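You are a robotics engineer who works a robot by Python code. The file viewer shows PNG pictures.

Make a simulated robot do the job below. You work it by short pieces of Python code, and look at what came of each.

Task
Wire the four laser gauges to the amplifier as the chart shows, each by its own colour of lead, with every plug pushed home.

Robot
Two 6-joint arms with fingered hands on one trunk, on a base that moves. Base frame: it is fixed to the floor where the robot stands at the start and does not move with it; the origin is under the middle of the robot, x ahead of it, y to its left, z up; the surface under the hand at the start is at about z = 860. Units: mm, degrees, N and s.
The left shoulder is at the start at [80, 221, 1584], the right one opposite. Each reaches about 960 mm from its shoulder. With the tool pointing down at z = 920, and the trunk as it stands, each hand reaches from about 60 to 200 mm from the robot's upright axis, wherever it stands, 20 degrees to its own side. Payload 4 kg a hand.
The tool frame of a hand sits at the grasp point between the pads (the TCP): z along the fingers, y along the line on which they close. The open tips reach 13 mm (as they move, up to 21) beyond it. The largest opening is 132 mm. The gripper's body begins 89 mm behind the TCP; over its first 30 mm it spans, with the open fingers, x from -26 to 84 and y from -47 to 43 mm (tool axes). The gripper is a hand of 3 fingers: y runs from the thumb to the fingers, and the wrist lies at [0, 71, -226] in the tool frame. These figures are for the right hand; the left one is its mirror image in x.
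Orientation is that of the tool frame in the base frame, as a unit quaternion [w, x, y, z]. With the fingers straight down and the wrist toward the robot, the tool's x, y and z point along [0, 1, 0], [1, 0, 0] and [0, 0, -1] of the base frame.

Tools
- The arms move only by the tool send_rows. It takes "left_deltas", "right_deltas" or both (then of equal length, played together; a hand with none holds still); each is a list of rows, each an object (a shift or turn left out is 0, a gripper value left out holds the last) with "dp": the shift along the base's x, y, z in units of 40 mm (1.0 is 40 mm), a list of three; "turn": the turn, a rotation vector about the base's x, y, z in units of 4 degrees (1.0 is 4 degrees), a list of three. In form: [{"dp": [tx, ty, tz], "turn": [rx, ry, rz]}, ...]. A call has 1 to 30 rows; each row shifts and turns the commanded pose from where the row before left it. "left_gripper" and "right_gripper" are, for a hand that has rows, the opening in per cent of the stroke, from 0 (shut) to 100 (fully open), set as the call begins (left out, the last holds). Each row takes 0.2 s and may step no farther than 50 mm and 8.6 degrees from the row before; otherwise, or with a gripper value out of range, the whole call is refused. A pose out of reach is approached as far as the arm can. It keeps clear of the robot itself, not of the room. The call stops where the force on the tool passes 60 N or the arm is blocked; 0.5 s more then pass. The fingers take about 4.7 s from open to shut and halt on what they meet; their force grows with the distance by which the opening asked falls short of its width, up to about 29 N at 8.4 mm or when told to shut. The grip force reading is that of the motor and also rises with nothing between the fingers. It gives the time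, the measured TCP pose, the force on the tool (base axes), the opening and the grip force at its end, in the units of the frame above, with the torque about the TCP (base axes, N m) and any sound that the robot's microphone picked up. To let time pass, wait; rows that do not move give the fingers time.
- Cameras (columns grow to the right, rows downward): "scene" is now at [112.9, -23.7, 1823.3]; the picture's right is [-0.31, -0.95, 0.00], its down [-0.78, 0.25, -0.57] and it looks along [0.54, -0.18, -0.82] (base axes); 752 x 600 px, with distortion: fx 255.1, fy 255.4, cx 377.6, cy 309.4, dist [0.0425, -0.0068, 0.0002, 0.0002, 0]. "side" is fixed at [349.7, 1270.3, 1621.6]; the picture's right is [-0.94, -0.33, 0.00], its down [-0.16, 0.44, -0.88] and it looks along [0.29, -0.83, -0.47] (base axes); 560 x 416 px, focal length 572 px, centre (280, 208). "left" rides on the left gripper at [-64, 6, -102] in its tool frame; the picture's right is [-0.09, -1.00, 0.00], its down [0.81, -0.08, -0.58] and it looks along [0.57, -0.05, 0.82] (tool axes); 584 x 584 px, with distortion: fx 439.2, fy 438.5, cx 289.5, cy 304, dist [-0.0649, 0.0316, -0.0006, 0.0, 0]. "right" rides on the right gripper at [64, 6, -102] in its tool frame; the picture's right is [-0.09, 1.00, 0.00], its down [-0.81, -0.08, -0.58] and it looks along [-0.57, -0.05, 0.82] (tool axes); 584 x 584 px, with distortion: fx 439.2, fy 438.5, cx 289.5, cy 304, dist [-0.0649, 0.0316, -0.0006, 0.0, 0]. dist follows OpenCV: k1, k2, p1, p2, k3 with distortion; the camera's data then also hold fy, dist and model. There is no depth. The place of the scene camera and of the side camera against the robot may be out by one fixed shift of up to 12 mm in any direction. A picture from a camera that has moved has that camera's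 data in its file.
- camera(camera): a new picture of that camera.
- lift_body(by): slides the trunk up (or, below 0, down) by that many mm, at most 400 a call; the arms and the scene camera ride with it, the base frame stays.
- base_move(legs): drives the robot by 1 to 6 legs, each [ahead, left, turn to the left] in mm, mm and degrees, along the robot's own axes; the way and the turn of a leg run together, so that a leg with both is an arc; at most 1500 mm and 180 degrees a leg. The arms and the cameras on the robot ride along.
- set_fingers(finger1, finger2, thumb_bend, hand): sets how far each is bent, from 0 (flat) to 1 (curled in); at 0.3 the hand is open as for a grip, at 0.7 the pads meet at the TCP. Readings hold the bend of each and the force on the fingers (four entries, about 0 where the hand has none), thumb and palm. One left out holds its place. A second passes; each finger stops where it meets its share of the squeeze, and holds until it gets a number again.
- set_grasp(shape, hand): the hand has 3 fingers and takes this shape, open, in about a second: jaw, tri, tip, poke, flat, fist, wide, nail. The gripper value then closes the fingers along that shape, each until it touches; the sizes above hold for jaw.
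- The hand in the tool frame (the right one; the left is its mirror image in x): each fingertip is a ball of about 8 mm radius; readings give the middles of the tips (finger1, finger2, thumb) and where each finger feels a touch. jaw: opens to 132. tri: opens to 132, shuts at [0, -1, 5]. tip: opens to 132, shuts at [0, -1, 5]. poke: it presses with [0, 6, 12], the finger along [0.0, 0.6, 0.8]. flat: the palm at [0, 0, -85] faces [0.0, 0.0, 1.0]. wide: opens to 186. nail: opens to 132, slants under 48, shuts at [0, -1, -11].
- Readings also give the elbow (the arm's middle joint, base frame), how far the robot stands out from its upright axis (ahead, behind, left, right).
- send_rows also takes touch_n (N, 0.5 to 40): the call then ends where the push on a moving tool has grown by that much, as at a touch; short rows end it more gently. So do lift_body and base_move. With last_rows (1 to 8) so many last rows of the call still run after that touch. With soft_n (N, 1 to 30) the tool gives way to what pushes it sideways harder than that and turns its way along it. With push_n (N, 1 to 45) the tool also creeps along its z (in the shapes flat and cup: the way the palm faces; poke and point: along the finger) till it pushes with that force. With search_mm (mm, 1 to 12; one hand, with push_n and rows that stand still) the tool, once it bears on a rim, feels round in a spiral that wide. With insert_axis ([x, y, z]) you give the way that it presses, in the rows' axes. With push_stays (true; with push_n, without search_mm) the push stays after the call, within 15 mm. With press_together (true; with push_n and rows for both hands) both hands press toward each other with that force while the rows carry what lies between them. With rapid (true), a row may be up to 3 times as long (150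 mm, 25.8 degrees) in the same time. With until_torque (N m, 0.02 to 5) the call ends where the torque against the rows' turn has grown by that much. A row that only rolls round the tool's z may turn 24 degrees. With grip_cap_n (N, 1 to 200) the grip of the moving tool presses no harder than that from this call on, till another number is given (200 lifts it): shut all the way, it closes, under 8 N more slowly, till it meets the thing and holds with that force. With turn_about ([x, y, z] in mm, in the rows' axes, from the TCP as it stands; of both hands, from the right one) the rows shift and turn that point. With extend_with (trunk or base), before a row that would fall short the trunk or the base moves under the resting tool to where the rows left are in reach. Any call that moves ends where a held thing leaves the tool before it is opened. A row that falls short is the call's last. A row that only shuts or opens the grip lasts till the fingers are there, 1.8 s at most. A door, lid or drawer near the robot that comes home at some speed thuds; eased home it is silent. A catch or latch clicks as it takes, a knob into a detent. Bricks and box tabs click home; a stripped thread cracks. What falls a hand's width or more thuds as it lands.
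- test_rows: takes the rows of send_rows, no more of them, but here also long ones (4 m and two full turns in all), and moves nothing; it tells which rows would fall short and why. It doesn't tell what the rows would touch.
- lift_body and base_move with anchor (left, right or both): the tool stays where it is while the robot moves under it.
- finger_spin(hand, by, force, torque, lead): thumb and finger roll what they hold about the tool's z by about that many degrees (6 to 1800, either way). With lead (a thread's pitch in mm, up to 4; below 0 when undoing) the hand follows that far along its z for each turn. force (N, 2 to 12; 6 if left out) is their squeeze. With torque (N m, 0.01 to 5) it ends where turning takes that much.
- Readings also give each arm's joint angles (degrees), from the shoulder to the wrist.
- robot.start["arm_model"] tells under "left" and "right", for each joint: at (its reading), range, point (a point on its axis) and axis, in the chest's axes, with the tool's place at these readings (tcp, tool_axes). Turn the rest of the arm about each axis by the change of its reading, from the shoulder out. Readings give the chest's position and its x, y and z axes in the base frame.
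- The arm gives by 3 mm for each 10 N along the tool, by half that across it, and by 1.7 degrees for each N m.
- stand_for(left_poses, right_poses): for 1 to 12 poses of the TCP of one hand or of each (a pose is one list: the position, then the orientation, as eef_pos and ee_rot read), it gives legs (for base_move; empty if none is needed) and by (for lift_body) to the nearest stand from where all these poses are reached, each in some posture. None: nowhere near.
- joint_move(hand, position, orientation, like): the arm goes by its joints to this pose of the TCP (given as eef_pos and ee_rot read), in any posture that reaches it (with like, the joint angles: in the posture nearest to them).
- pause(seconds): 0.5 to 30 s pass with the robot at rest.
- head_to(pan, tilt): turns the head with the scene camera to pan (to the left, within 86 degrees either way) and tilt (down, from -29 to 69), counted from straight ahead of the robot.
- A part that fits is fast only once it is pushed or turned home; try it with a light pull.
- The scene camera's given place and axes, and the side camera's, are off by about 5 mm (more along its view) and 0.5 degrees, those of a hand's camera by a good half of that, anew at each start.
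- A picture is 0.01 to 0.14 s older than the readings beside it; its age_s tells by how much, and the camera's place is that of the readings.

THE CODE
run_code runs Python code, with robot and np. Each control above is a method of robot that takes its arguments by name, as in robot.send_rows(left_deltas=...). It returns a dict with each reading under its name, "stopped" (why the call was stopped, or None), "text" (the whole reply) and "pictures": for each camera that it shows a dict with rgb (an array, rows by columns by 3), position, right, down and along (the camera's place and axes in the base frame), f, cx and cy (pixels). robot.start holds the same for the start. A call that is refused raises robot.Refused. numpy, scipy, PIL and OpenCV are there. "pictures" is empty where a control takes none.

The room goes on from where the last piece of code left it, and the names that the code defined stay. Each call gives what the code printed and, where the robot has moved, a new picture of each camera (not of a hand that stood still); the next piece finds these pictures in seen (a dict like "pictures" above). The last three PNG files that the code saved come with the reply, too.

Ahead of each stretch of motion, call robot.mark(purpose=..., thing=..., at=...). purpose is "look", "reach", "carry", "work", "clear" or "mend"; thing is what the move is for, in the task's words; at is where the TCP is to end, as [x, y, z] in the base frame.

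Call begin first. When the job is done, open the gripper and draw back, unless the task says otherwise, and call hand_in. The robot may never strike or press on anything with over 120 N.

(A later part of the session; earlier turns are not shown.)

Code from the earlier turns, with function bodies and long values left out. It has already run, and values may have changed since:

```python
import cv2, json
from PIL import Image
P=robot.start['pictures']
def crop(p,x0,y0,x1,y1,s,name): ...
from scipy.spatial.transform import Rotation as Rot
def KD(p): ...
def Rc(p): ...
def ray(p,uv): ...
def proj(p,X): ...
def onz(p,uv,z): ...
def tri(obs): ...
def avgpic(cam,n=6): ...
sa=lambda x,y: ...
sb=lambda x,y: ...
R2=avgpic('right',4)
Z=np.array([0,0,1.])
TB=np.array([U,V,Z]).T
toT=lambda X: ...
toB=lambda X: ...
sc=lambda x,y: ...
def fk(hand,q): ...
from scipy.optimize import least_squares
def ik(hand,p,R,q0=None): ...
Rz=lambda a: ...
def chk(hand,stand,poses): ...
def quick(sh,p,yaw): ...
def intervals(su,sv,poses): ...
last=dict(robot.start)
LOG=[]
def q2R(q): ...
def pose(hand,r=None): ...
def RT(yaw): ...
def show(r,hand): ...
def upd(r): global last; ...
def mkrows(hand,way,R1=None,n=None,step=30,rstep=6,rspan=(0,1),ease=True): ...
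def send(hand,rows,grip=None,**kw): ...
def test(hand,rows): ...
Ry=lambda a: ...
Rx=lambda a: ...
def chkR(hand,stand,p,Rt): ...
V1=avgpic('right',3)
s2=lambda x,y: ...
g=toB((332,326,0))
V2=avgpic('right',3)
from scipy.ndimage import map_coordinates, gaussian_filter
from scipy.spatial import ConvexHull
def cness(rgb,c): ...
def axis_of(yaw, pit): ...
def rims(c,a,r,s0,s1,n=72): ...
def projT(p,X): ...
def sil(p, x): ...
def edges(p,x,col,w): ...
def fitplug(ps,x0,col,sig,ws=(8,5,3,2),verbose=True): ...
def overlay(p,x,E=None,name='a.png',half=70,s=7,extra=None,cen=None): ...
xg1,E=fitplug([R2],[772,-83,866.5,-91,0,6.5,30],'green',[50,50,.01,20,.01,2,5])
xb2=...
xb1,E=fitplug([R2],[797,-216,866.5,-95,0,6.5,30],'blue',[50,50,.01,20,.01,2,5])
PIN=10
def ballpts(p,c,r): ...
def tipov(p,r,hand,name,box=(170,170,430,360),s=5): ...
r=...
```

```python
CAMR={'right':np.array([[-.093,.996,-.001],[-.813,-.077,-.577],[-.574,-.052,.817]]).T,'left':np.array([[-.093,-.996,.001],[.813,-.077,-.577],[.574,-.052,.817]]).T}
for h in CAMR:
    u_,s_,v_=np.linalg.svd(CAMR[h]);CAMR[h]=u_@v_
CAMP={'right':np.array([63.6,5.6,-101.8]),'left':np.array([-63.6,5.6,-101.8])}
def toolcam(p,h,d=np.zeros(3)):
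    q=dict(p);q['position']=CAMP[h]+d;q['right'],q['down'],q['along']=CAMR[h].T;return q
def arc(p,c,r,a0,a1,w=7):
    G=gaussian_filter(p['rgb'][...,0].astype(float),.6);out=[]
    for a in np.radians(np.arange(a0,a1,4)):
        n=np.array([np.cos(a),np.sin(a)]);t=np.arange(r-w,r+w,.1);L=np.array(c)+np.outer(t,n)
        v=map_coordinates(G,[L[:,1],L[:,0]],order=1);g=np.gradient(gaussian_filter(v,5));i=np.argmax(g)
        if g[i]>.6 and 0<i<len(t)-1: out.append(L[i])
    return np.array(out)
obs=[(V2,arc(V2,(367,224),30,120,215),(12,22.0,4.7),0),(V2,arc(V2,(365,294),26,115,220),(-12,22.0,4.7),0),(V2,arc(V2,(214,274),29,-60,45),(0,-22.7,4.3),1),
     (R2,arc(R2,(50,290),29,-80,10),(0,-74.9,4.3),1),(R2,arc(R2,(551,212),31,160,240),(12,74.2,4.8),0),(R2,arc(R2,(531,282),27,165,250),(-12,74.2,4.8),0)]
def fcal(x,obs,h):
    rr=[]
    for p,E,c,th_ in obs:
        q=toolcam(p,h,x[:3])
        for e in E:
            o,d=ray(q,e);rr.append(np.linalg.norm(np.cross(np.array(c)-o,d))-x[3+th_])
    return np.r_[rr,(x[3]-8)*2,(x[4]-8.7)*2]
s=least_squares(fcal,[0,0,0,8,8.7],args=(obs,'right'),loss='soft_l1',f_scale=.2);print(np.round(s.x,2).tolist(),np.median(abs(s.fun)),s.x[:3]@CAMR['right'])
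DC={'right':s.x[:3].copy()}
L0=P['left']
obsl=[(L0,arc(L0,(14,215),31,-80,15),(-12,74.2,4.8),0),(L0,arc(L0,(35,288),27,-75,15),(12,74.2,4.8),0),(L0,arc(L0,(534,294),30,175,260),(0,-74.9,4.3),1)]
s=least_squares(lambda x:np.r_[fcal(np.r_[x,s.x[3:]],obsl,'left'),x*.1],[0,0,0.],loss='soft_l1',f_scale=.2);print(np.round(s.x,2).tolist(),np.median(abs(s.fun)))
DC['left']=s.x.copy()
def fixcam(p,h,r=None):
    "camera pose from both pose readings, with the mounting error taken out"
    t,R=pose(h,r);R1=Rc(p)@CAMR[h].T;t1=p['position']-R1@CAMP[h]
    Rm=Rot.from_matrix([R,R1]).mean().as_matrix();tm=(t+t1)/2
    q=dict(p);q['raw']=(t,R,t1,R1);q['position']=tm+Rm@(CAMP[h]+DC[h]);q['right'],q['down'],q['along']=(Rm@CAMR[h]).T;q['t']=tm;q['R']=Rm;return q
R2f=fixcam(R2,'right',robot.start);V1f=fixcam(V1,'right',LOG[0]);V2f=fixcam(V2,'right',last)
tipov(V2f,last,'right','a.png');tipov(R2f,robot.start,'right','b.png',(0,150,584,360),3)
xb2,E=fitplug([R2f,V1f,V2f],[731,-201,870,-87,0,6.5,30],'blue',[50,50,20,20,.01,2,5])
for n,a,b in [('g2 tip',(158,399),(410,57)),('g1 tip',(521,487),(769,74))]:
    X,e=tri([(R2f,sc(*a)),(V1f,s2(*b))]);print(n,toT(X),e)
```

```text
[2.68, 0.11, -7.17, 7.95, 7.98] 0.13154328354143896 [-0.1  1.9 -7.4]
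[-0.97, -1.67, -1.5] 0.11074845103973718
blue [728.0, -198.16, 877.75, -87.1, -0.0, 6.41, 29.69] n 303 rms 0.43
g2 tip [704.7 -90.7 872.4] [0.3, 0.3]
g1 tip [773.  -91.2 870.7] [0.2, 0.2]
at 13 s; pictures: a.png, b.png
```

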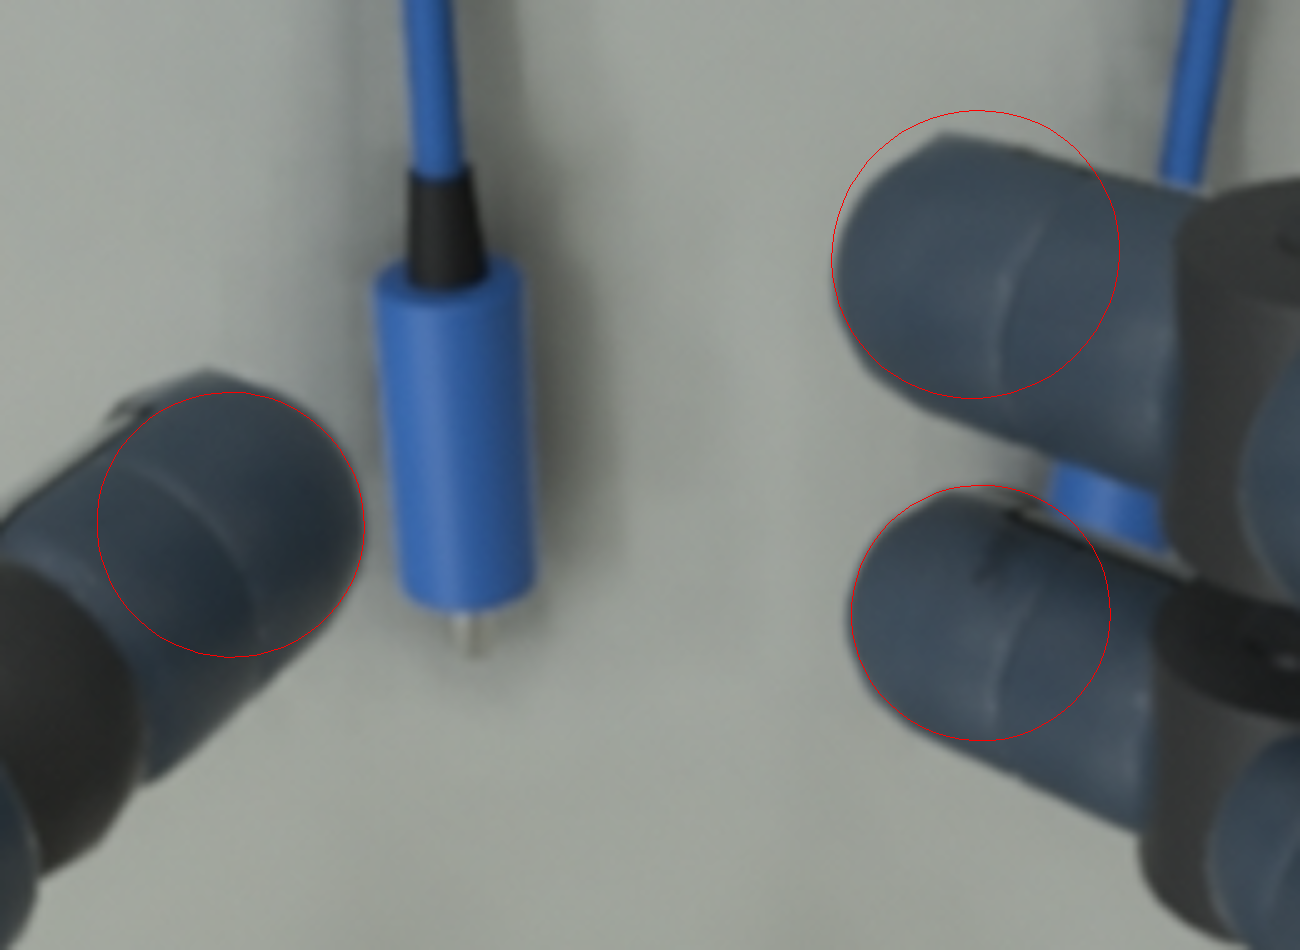

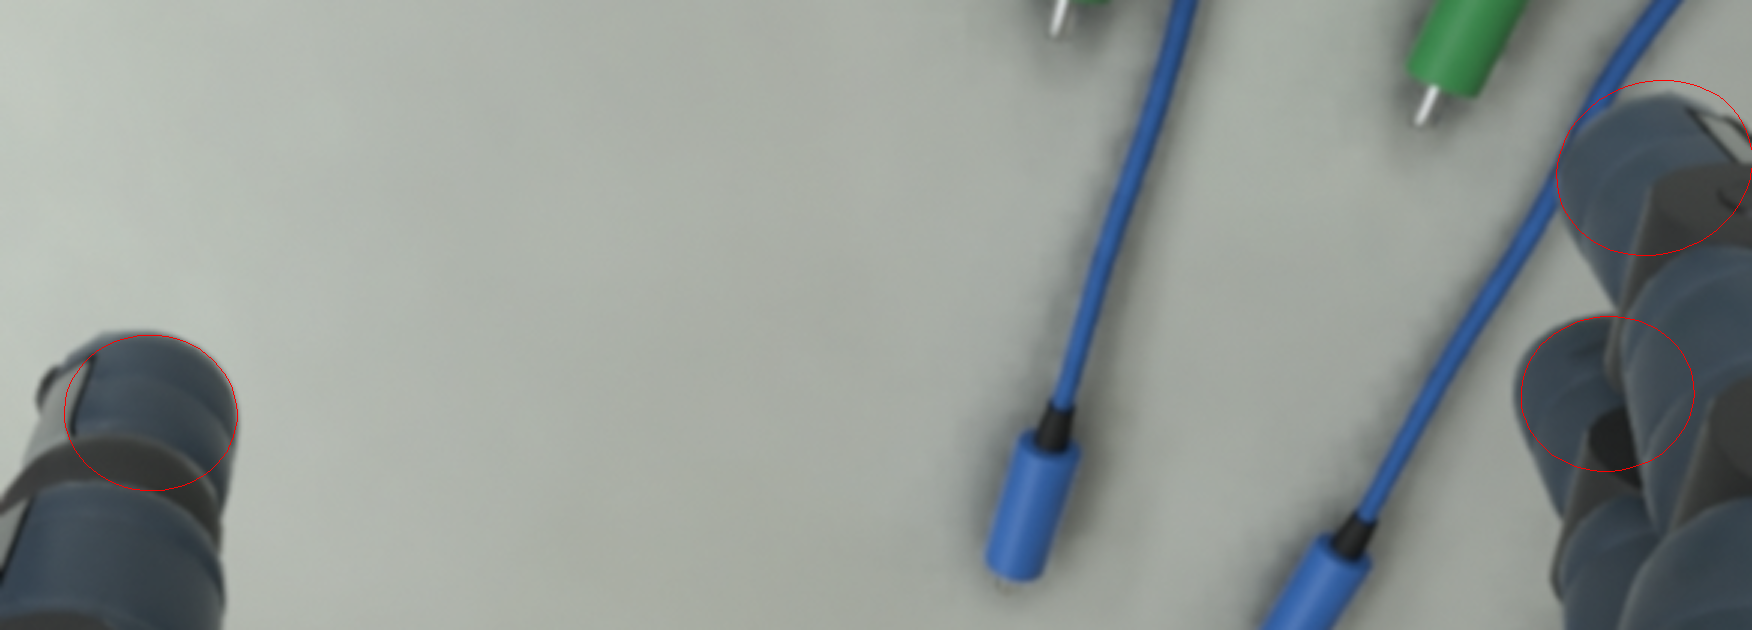

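```python
def look(h,n=3):
    r=robot.camera(camera=h);p=avgpic(h,n);return fixcam(p,h,r if h+'_eef_pos' in r else last)
xb1,E=fitplug([R2f],[797,-214,872,-93,0,6.5,30.5],'blue',[50,50,.01,20,.01,2,5])
def grasp_pose(h,x,front=21.5):
    a=axis_of(x[3],0);return x[:3]-front*a,(x[3]+90 if h=='right' else x[3]-90)
g,yaw=grasp_pose('right',xb1);g[2]=904
rows=mkrows('right',[toB(g+[-8,4,16]),toB(g)],RT(yaw),n=8,rspan=(0,.9));test('right',rows)
print(toT(last['chest position']))
chk('right',(toT(last['chest position'])[0]-4,toT(last['chest position'])[1],17,0),[('b1',(g[0],g[1],877),yaw)])
r=send('right',rows,grip=24)
V3=look('right')
xb1,E=fitplug([V3],xb1,'blue',[50,50,20,20,.01,.01,.2]);overlay(V3,xb1,E[0],'a.png',90,6)
xx,E=fitplug([V3,R2f],xb1,'blue',[50,50,20,20,.01,2,2])
xx,E=fitplug([V3,R2f],xb2,'blue',[50,50,20,20,.01,2,2],ws=(12,8,5,3,2))
```

```text
blue [798.0, -214.96, 872.0, -93.09, -0.0, 6.47, 31.2] n 77 rms 0.13
every row is in reach
right fingertips at the last pose, as now bent (base frame): [[726.0, -429.0, 900.0], [717.0, -451.0, 900.0], [680.0, -424.0, 901.0]]
[ 347.7  328.7 1582.5]
   b1 [  58.3   28.    39.8  -24.  -100.3  -35.5] 0.0
t 16.0 stop None | T [ 801.  -194.6  904.5] yaw,rv,ru [-3.  -0.3 -0.2] F [-0.2  0.5 -0.4] w 24.0 grip 0.1 ff [0.0, 0.0, 0.1, 0.0, 0.1, 0.1] tips [[12.3, 19.9, 4.7], [-11.7, 20.3, 5.1], [-0.4, -20.5, 4.6]] q [58.6, 24.5, 0.0, 50.3, -24.5, -106.3, -38.7] chest z 1584.2
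    right joints allow a turn about the tool's z of [220.0, -130.0]
blue [801.49, -212.8, 876.76, -92.83, -0.0, 6.47, 31.2] n 137 rms 0.19
blue [800.93, -218.5, 867.55, -92.82, -0.0, 6.87, 31.48] n 224 rms 0.24
blue [726.95, -195.42, 880.76, -87.25, -0.0, 6.29, 29.81] n 82 rms 0.13
at 16 s; pictures: scene, right, side, a.png
```

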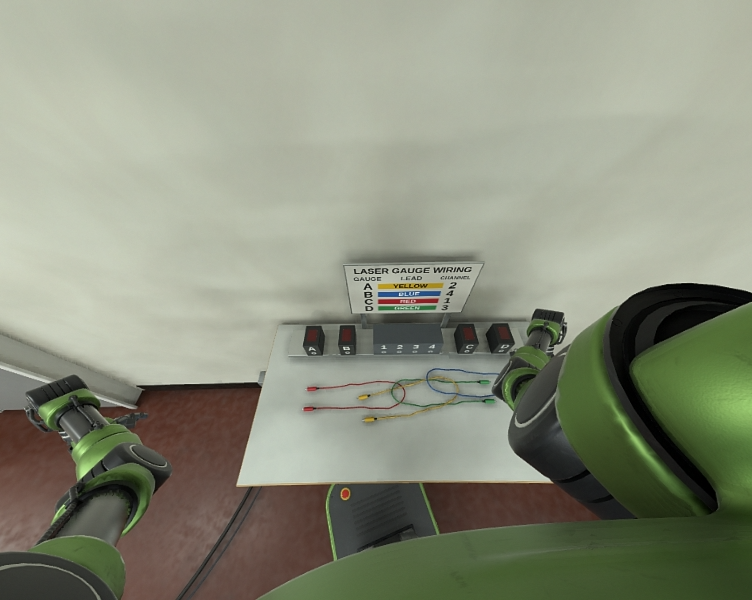

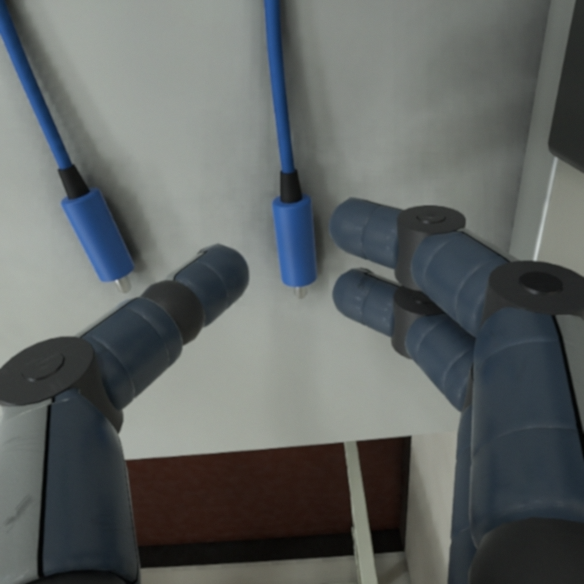

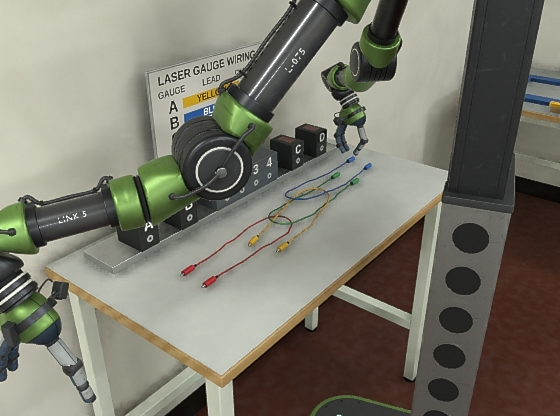

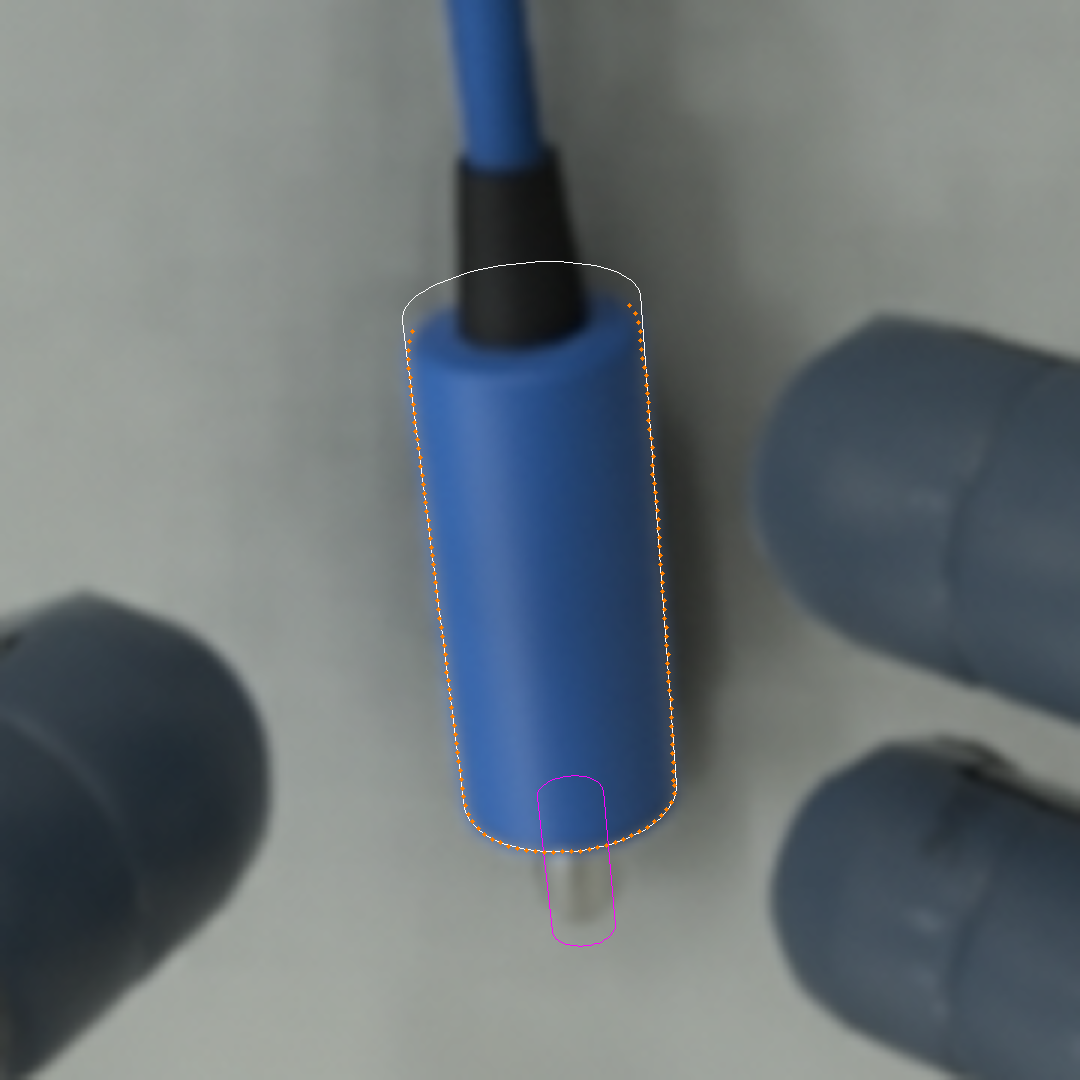

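```python
def seed(p,uv,yaw,z):
    c=toT(onz(p,uv,z));return np.r_[c+15*axis_of(yaw,0),yaw,0,6.5,30.5]
for z in (869,873,877):
    print('z',z)
    for p,u1,u2 in [(R2f,(437,352),(344,320)),(V3,(295,241),(98,236))]:
        a,_=fitplug([p],seed(p,u1,-93,z),'blue',[50,50,.01,20,.01,2,5]);b,_=fitplug([p],seed(p,u2,-87,z),'blue',[50,50,.01,20,.01,2,5])
        print('   sep',(a-b)[:2])
for p in (R2f,V1f,V2f,V3): print(toT(p['raw'][0]),toT(p['raw'][2]))
print(robot.camera(camera='right').keys())
```

```text
z 869
blue [799.88, -217.44, 869.0, -93.07, -0.0, 6.55, 31.62] n 77 rms 0.13
blue [730.7, -204.5, 869.0, -87.24, -0.0, 6.63, 31.45] n 80 rms 0.13
   sep [ 69.2 -12.9]
blue [801.02, -217.59, 869.0, -92.82, -0.0, 6.84, 31.14] n 146 rms 0.17
blue [732.04, -204.56, 869.0, -87.05, -0.0, 6.9, 31.15] n 148 rms 0.16
   sep [ 69. -13.]
z 873
blue [797.37, -214.13, 873.0, -93.09, -0.0, 6.44, 31.06] n 77 rms 0.13
blue [729.43, -201.41, 873.0, -87.24, -0.0, 6.52, 30.9] n 80 rms 0.13
   sep [ 67.9 -12.7]
blue [801.26, -215.12, 873.0, -92.82, -0.0, 6.65, 30.29] n 146 rms 0.17
blue [734.2, -202.46, 873.0, -87.05, -0.0, 6.71, 30.29] n 148 rms 0.15
   sep [ 67.1 -12.7]
z 877
blue [794.87, -210.81, 877.0, -93.09, -0.0, 6.32, 30.53] n 78 rms 0.13
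blue [728.15, -198.33, 877.0, -87.25, -0.0, 6.4, 30.35] n 80 rms 0.13
   sep [ 66.7 -12.5]
blue [801.5, -212.66, 877.0, -92.82, -0.0, 6.46, 29.42] n 146 rms 0.17
blue [736.35, -200.36, 877.0, -87.05, -0.0, 6.52, 29.43] n 148 rms 0.16
   sep [ 65.2 -12.3]
[673.8 -94.9 986.3] [673.7 -95.3 984.9]
[ 718.7 -151.2  943. ] [ 718.4 -150.1  942.3]
[ 722.7 -155.5  942.7] [ 722.3 -156.3  943.5]
[ 801.  -194.6  904.5] [ 800.9 -195.   904.2]
dict_keys(['stopped', 'text', 'taken', 'pictures'])
at 16 s; pictures: none, as the robot has not moved
```

```python
def look(h,n=3): return fixcam(avgpic(h,n),h,last)
ZP=867.
def seed(p,uv,yaw,z=ZP):
    c=toT(onz(p,uv,z));return np.r_[c+16*axis_of(yaw,0),yaw,0,6.95,31.7]
def intool(p,x):
    f=(toB(x[:3])-p['t'])@p['R'];a=toB(axis_of(x[3],x[4]))@p['R']
    print('  in tool: front',np.round(f,2).tolist(),'axis deg y,z',np.round(np.degrees(np.arcsin(a[1:])),2).tolist());return f,a
xb1,_=fitplug([V3],seed(V3,(295,241),-93),'blue',[50,50,.01,20,.01,2,5])
g,yaw=grasp_pose('right',xb1,22.5);g[2]=873;print(g,yaw)
r=send('right',mkrows('right',[toB(g)],RT(yaw),n=9),touch_n=3)
V4=look('right')
x,E=fitplug([V4],xb1,'blue',[50,50,.01,20,.01,2,5]);intool(V4,x);overlay(V4,x,E[0],'a.png',100,5)
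```

```text
blue [800.9, -218.82, 867.0, -92.82, -0.0, 6.93, 31.58] n 146 rms 0.17
[ 802.  -196.3  873. ] -2.8218455640997036
t 18.5 stop stopped in row 9 (right hand): the force on the tool changed by as much as was asked; the commanded pose now lies on the row's line, as far along as the tool got | T [ 802.2 -197.1  873.9] yaw,rv,ru [-3.1  0.1 -0.1] F [ 0.7 -0.6  0.3] w 24.3 grip 0.1 ff [0.0, 0.1, 0.0, 0.0, 0.1, 0.2] tips [[12.3, 19.9, 4.7], [-11.7, 20.3, 5.1], [-0.4, -20.5, 4.6]] q [58.6, 29.2, 0.0, 37.0, -23.8, -98.5, -35.1] chest z 1584.2
    right joints allow a turn about the tool's z of [220.0, -130.0]
    stopped in row 9 (right hand) the force on the tool changed by as much as was asked; the commanded pose now lies on the row's line, as far along as the tool got
blue [800.61, -218.4, 867.0, -92.81, -0.0, 6.93, 31.68] n 140 rms 0.18
  in tool: front [-21.82, -0.25, 6.9] axis deg y,z [0.31, 0.06]
at 19 s; pictures: scene, right, side, a.png
```

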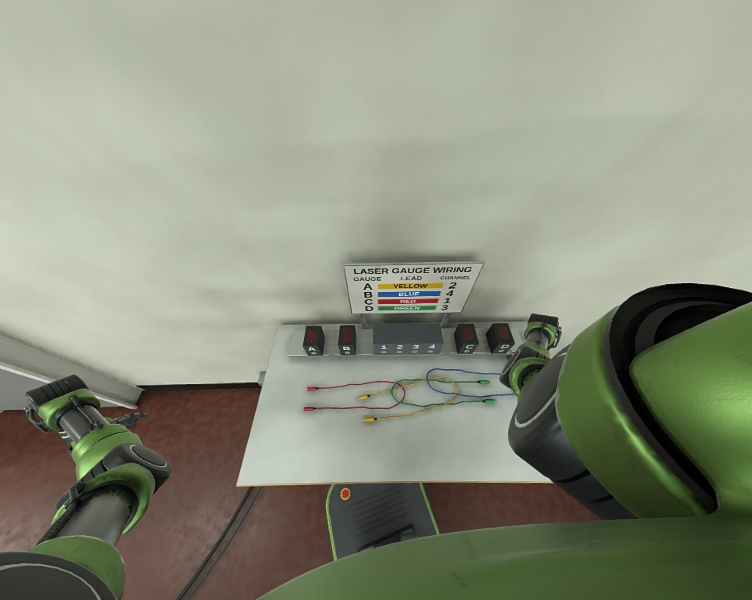

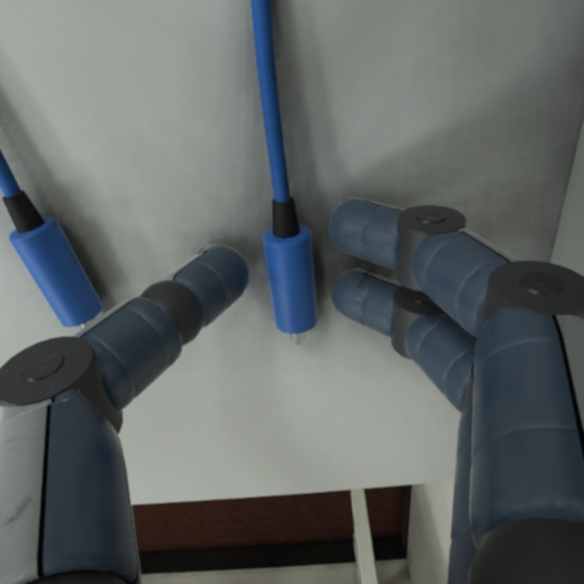

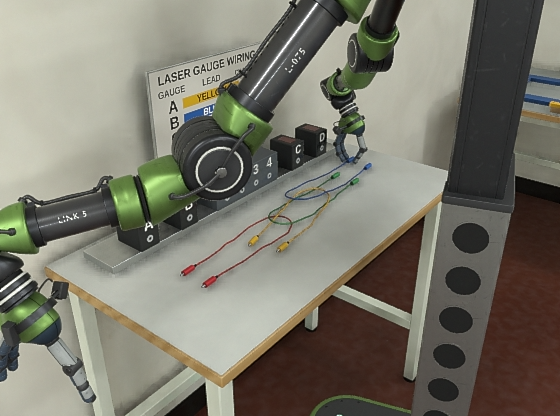

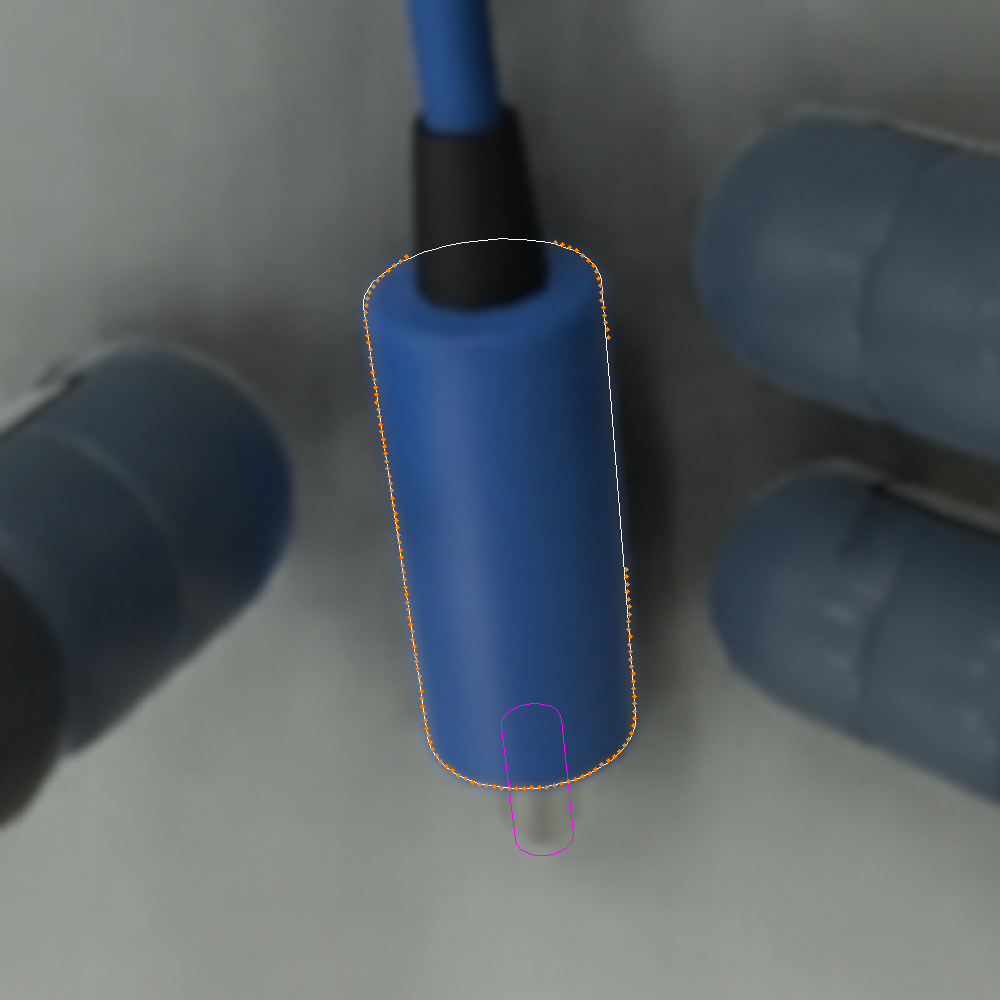

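```python
still={'dp':[0,0,0]}
r=send('right',[{'dp':[0,0,-.7/40]}]+[still]*4,grip=0)
print(r['text'])
V5=look('right')
SG=[20,20,20,10,3,.02,.05]
x[5:]=6.93,31.7
x,E=fitplug([V5],x,'blue',SG);intool(V5,x);overlay(V5,x,E[0],'a.png',100,5)
```

```text
t 20.5 stop None | T [ 802.8 -197.4  873.6] yaw,rv,ru [-3.1  0.1 -0.1] F [ 0.5 -0.5  0.7] w 10.0 grip 20.2 ff [9.6, 10.1, 0.0, 0.1, 18.6, 0.0] tips [[12.0, 11.2, 4.8], [-12.4, 12.6, 5.8], [0.6, -11.0, 2.6]] q [58.5, 29.2, 0.0, 36.8, -23.8, -98.4, -35.0] chest z 1584.2
    left_mean force [-0.1, 0.17, -0.28]
    right_mean force [-0.23, 0.36, 0.76]
    right_touch [[9.8, 6.6, 6.3], [-10.6, 6.9, 7.5], [-0.7, -5.1, 5.4]]
    right joints allow a turn about the tool's z of [220.0, -130.0]
clock: 20.5
left_eef_pos: [882.2, 789.9, 987.1]
left_ee_rot: [0.0, 0.713, 0.701, 0.0]
left_force: [-0.7, 0.3, 0.5]
left_mean force: [-0.1, 0.17, -0.28]
left_moment: [0.01, -0.01, 0.03]
left_width: 131.8
left_grip_force: 0.0
left_shape: jaw
left_bend: [0.3, 0.3, 0.3]
left_finger forces: [0.0, 0.1, 0.0, 0.0, 0.0, 0.0]
left_fingertips: [[-11.6, 74.2, 4.0], [12.2, 74.5, 5.2], [0.3, -74.9, 5.1]]
left_joint angles: [40.8, 32.4, 0.0, 51.6, -27.3, -113.8, -45.3]
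left_elbow: [691.4, 571.5, 1288.9]
right_eef_pos: [702.5, -435.8, 873.6]
right_ee_rot: [0.0, 0.825, 0.566, -0.001]
right_force: [0.3, -0.6, 0.7]
right_mean force: [-0.23, 0.36, 0.76]
right_moment: [0.0, -0.02, -0.01]
right_width: 10.0
right_grip_force: 20.2
right_shape: jaw
right_bend: [0.68, 0.68, 0.67]
right_finger forces: [9.6, 10.1, 0.0, 0.1, 18.6, 0.0]
right_fingertips: [[12.0, 11.2, 4.8], [-12.4, 12.6, 5.8], [0.6, -11.0, 2.6]]
right_touch: [[9.8, 6.6, 6.3], [-10.6, 6.9, 7.5], [-0.7, -5.1, 5.4]]
right_joint angles: [58.5, 29.2, 0.0, 36.8, -23.8, -98.4, -35.0]
right_elbow: [614.9, -201.6, 1277.4]
right joints allow a turn about the tool's z of: [220.0, -130.0]
trunk travel left (down, up): [-836.0, 4.0]
robot x, y, heading: [424.6, 203.3, -1.0]
stands out: [580.0, 290.0, 649.0, 720.0]
chest position: [433.1, 203.0, 1584.2]
chest axes: [[0.9999, -0.0169, -0.0022], [0.0169, 0.9999, 0.0001], [0.0022, -0.0001, 1.0]]
head pan, tilt: [-18.0, 54.9]
blue [798.93, -219.65, 866.9, -99.61, 0.05, 6.93, 31.7] n 77 rms 0.18
  in tool: front [-23.8, -2.02, 6.45] axis deg y,z [-6.49, -0.01]
at 21 s; pictures: scene, right, side, a.png
```

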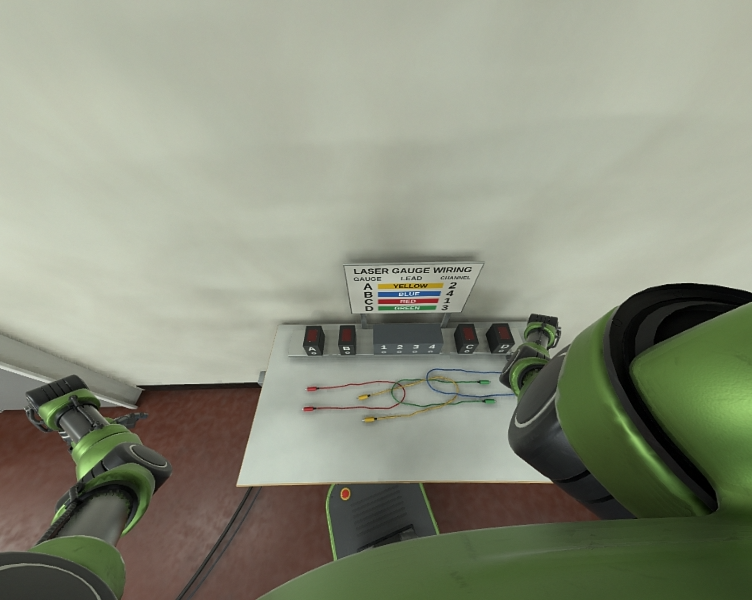

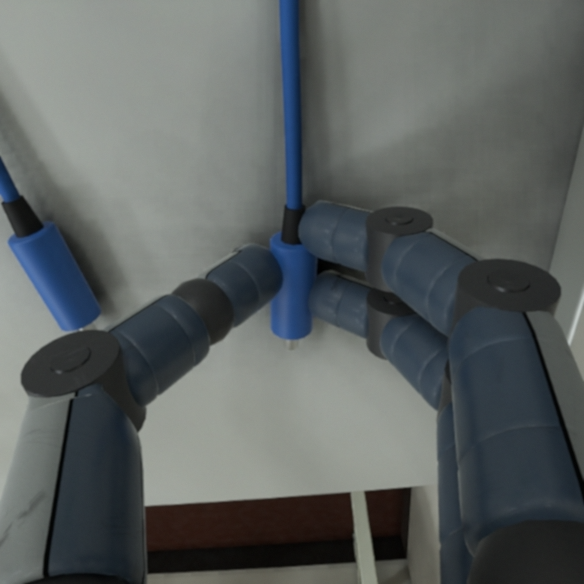

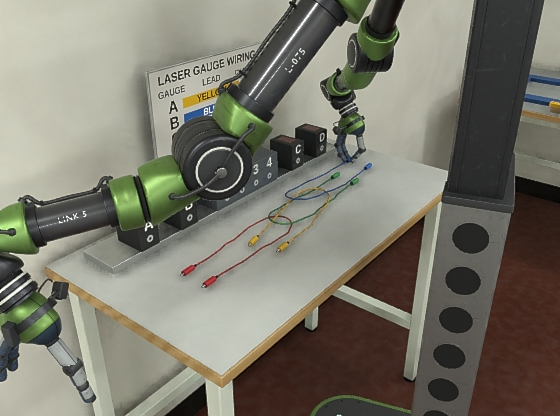

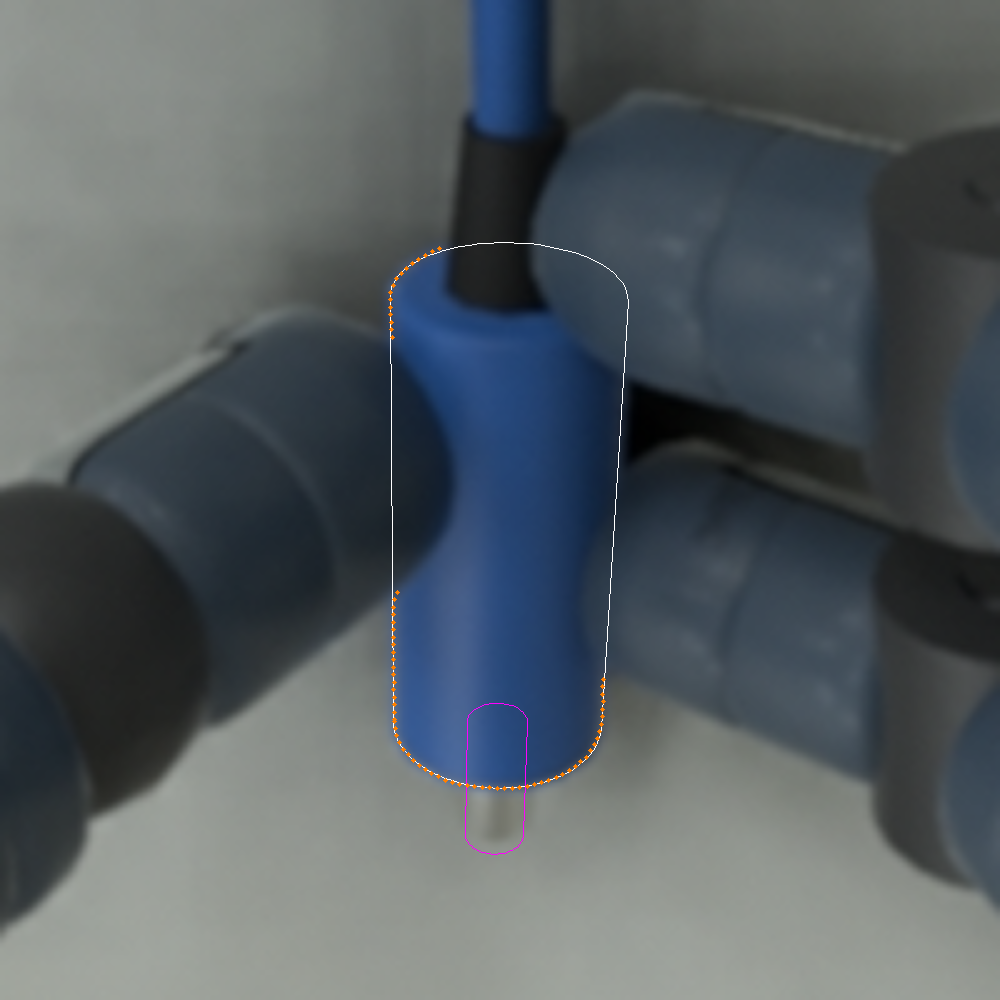

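```python
HELD={}
def held(h,col,name='a.png',p=None,ws=(8,5,3,2)):
    p=p or look(h);f,a=HELD[h];F=toT(p['t']+p['R']@f);A=toT(p['R']@a)
    x0=np.r_[F,np.degrees(np.arctan2(A[1],A[0])),np.degrees(np.arcsin(A[2])),6.93,31.7]
    x,E=fitplug([p],x0,col,SG,ws=ws);HELD[h]=intool(p,x)
    if name: overlay(p,x,E[0],name,100,5)
    return p,x
HELD['right']=intool(V5,x)
robot.mark(purpose='carry',thing='blue plug to amplifier channel 4',at=toB((866,129,915)).tolist())
p0=toT(pose('right')[0])
r=send('right',mkrows('right',[toB(p0+[0,3,28])],n=5))
V6,x=held('right','blue')
```

```text
in tool: front [-23.8, -2.02, 6.45] axis deg y,z [-6.49, -0.01]
t 21.8 stop None | T [ 802.6 -192.4  901.8] yaw,rv,ru [-3.1  0.1 -0.1] F [-0.2 -0.3  0.3] w 10.2 grip 20.5 ff [9.5, 9.5, 0.0, 0.0, 18.2, 0.0] tips [[12.0, 11.2, 4.8], [-12.4, 12.6, 5.8], [0.6, -11.0, 2.6]] q [58.3, 24.8, 0.0, 49.0, -24.4, -105.6, -38.0] chest z 1584.2
    right_touch [[8.5, 7.0, 5.6], [-10.7, 6.7, 6.2], [-0.5, -4.6, 4.3]]
    right joints allow a turn about the tool's z of [220.0, -130.0]
blue [798.15, -217.25, 892.72, -99.48, 2.16, 6.92, 31.71] n 91 rms 0.24
  in tool: front [-25.33, -2.19, 8.06] axis deg y,z [-6.39, -2.1]
at 22 s; pictures: scene, right, side, a.png
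```

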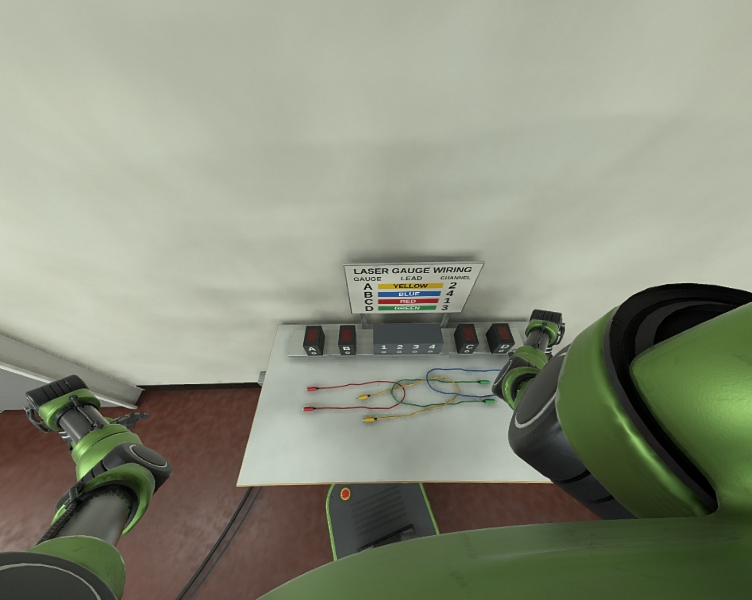

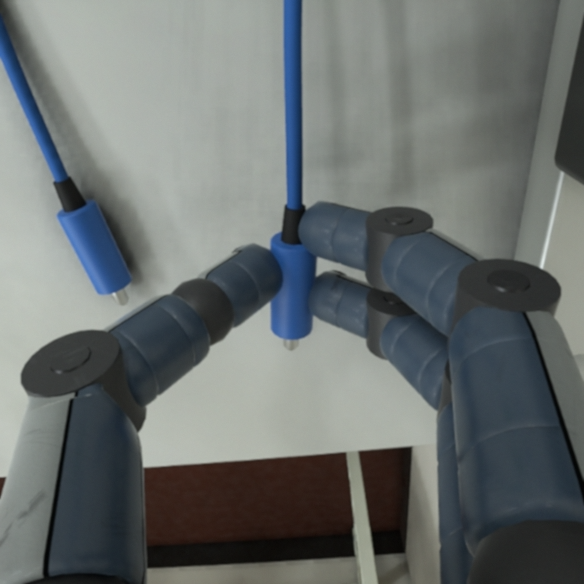

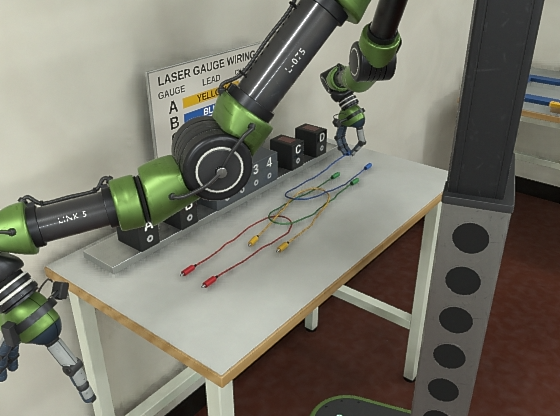

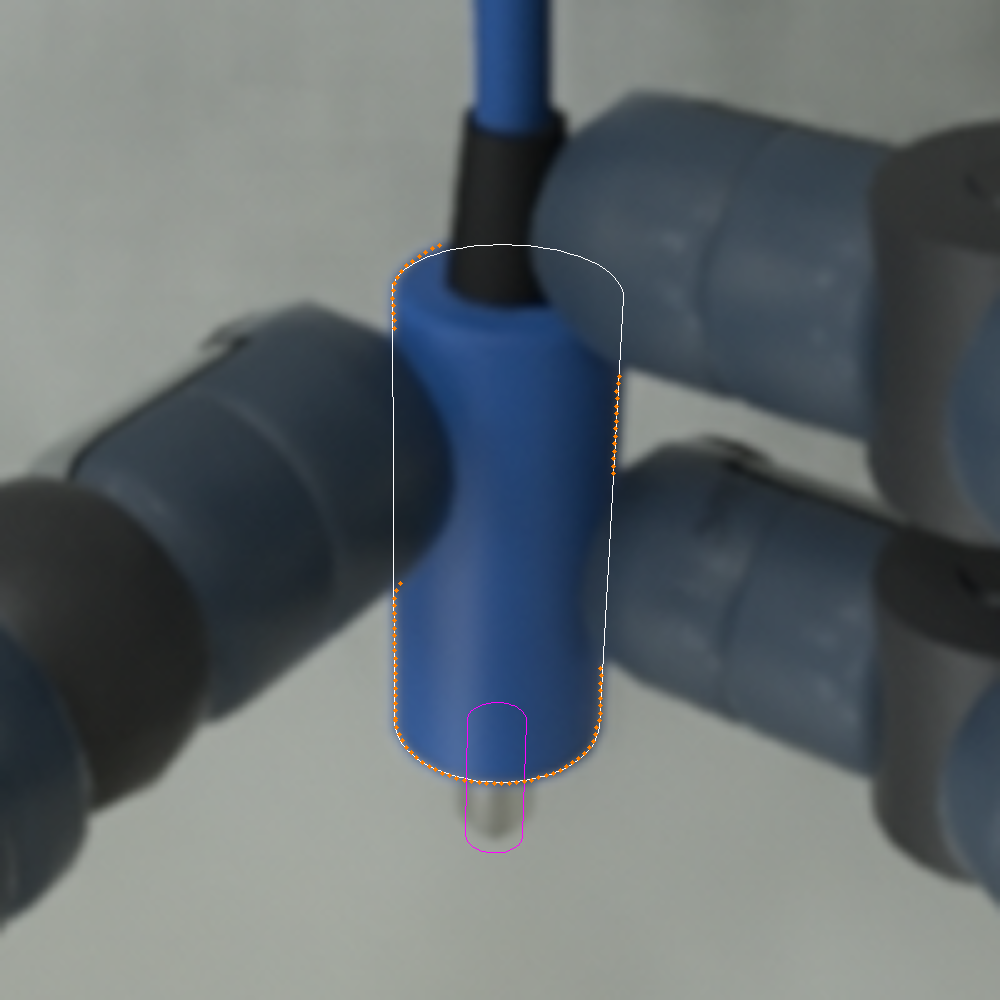

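```python
HELD['right']=(np.array([-23.8,-2.05,6.4]),np.array([-np.cos(np.radians(6.45)),-np.sin(np.radians(6.45)),0]))
SG=[20,20,.15,10,.3,.3,.3]
p0=toT(pose('right')[0])
rows=mkrows('right',[toB((800,-150,935)),toB((795,90,935)),toB((810,121,922))],RT(96.5),n=24,rspan=(0,.8));test('right',rows)
```

```text
every row is in reach
right fingertips at the last pose, as now bent (base frame): [[797.0, -122.0, 917.0], [821.0, -126.0, 917.0], [804.0, -146.0, 920.0]]
at 22 s; pictures: scene, side
```

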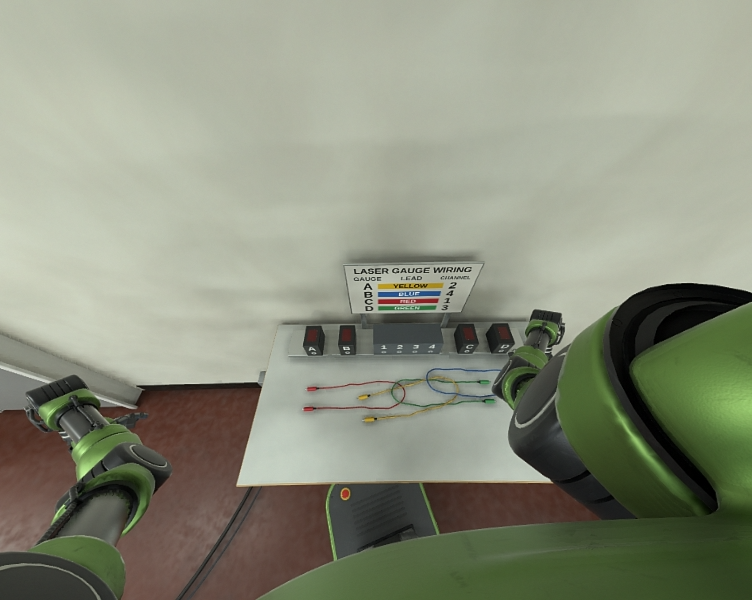

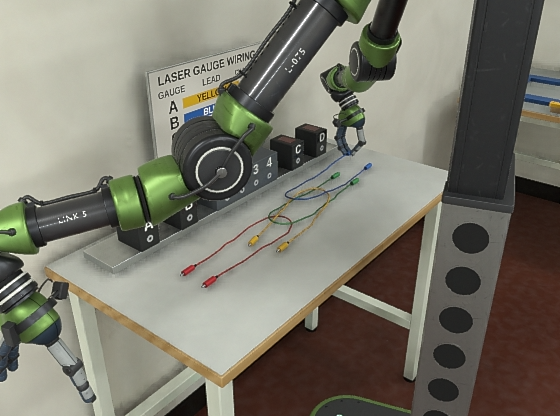

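```python
rows=mkrows('right',[toB((800,-150,935)),toB((792,20,935)),toB((805,90,928))],RT(96.5),n=22,rspan=(0,.85))
r=send('right',rows)
V7,x=held('right','blue')
Image.fromarray(V7['rgb']).resize((1168,1168),Image.BICUBIC).save('b.png')
```

```text
t 26.7 stop None | T [805.1  88.3 927.6] yaw,rv,ru [96.5  0.1 -0.1] F [-0.6 -0.6  0.3] w 10.2 grip 20.5 ff [9.6, 9.5, 0.1, 0.1, 18.3, 0.0] tips [[12.0, 11.2, 4.8], [-12.4, 12.6, 5.8], [0.6, -11.0, 2.6]] q [13.5, -10.4, 0.0, 97.8, -40.1, -86.1, -90.6] chest z 1583.6
    right_touch [[8.6, 6.8, 6.4], [-11.3, 6.8, 6.3], [-0.5, -5.1, 4.5]]
    right joints allow a turn about the tool's z of [50.0, -70.0]
blue [828.06, 89.76, 921.03, -0.02, -0.15, 6.76, 31.85] n 89 rms 0.18
  in tool: front [-23.95, -1.98, 6.39] axis deg y,z [-6.51, 0.0]
at 27 s; pictures: scene, right, side, a.png, b.png
```

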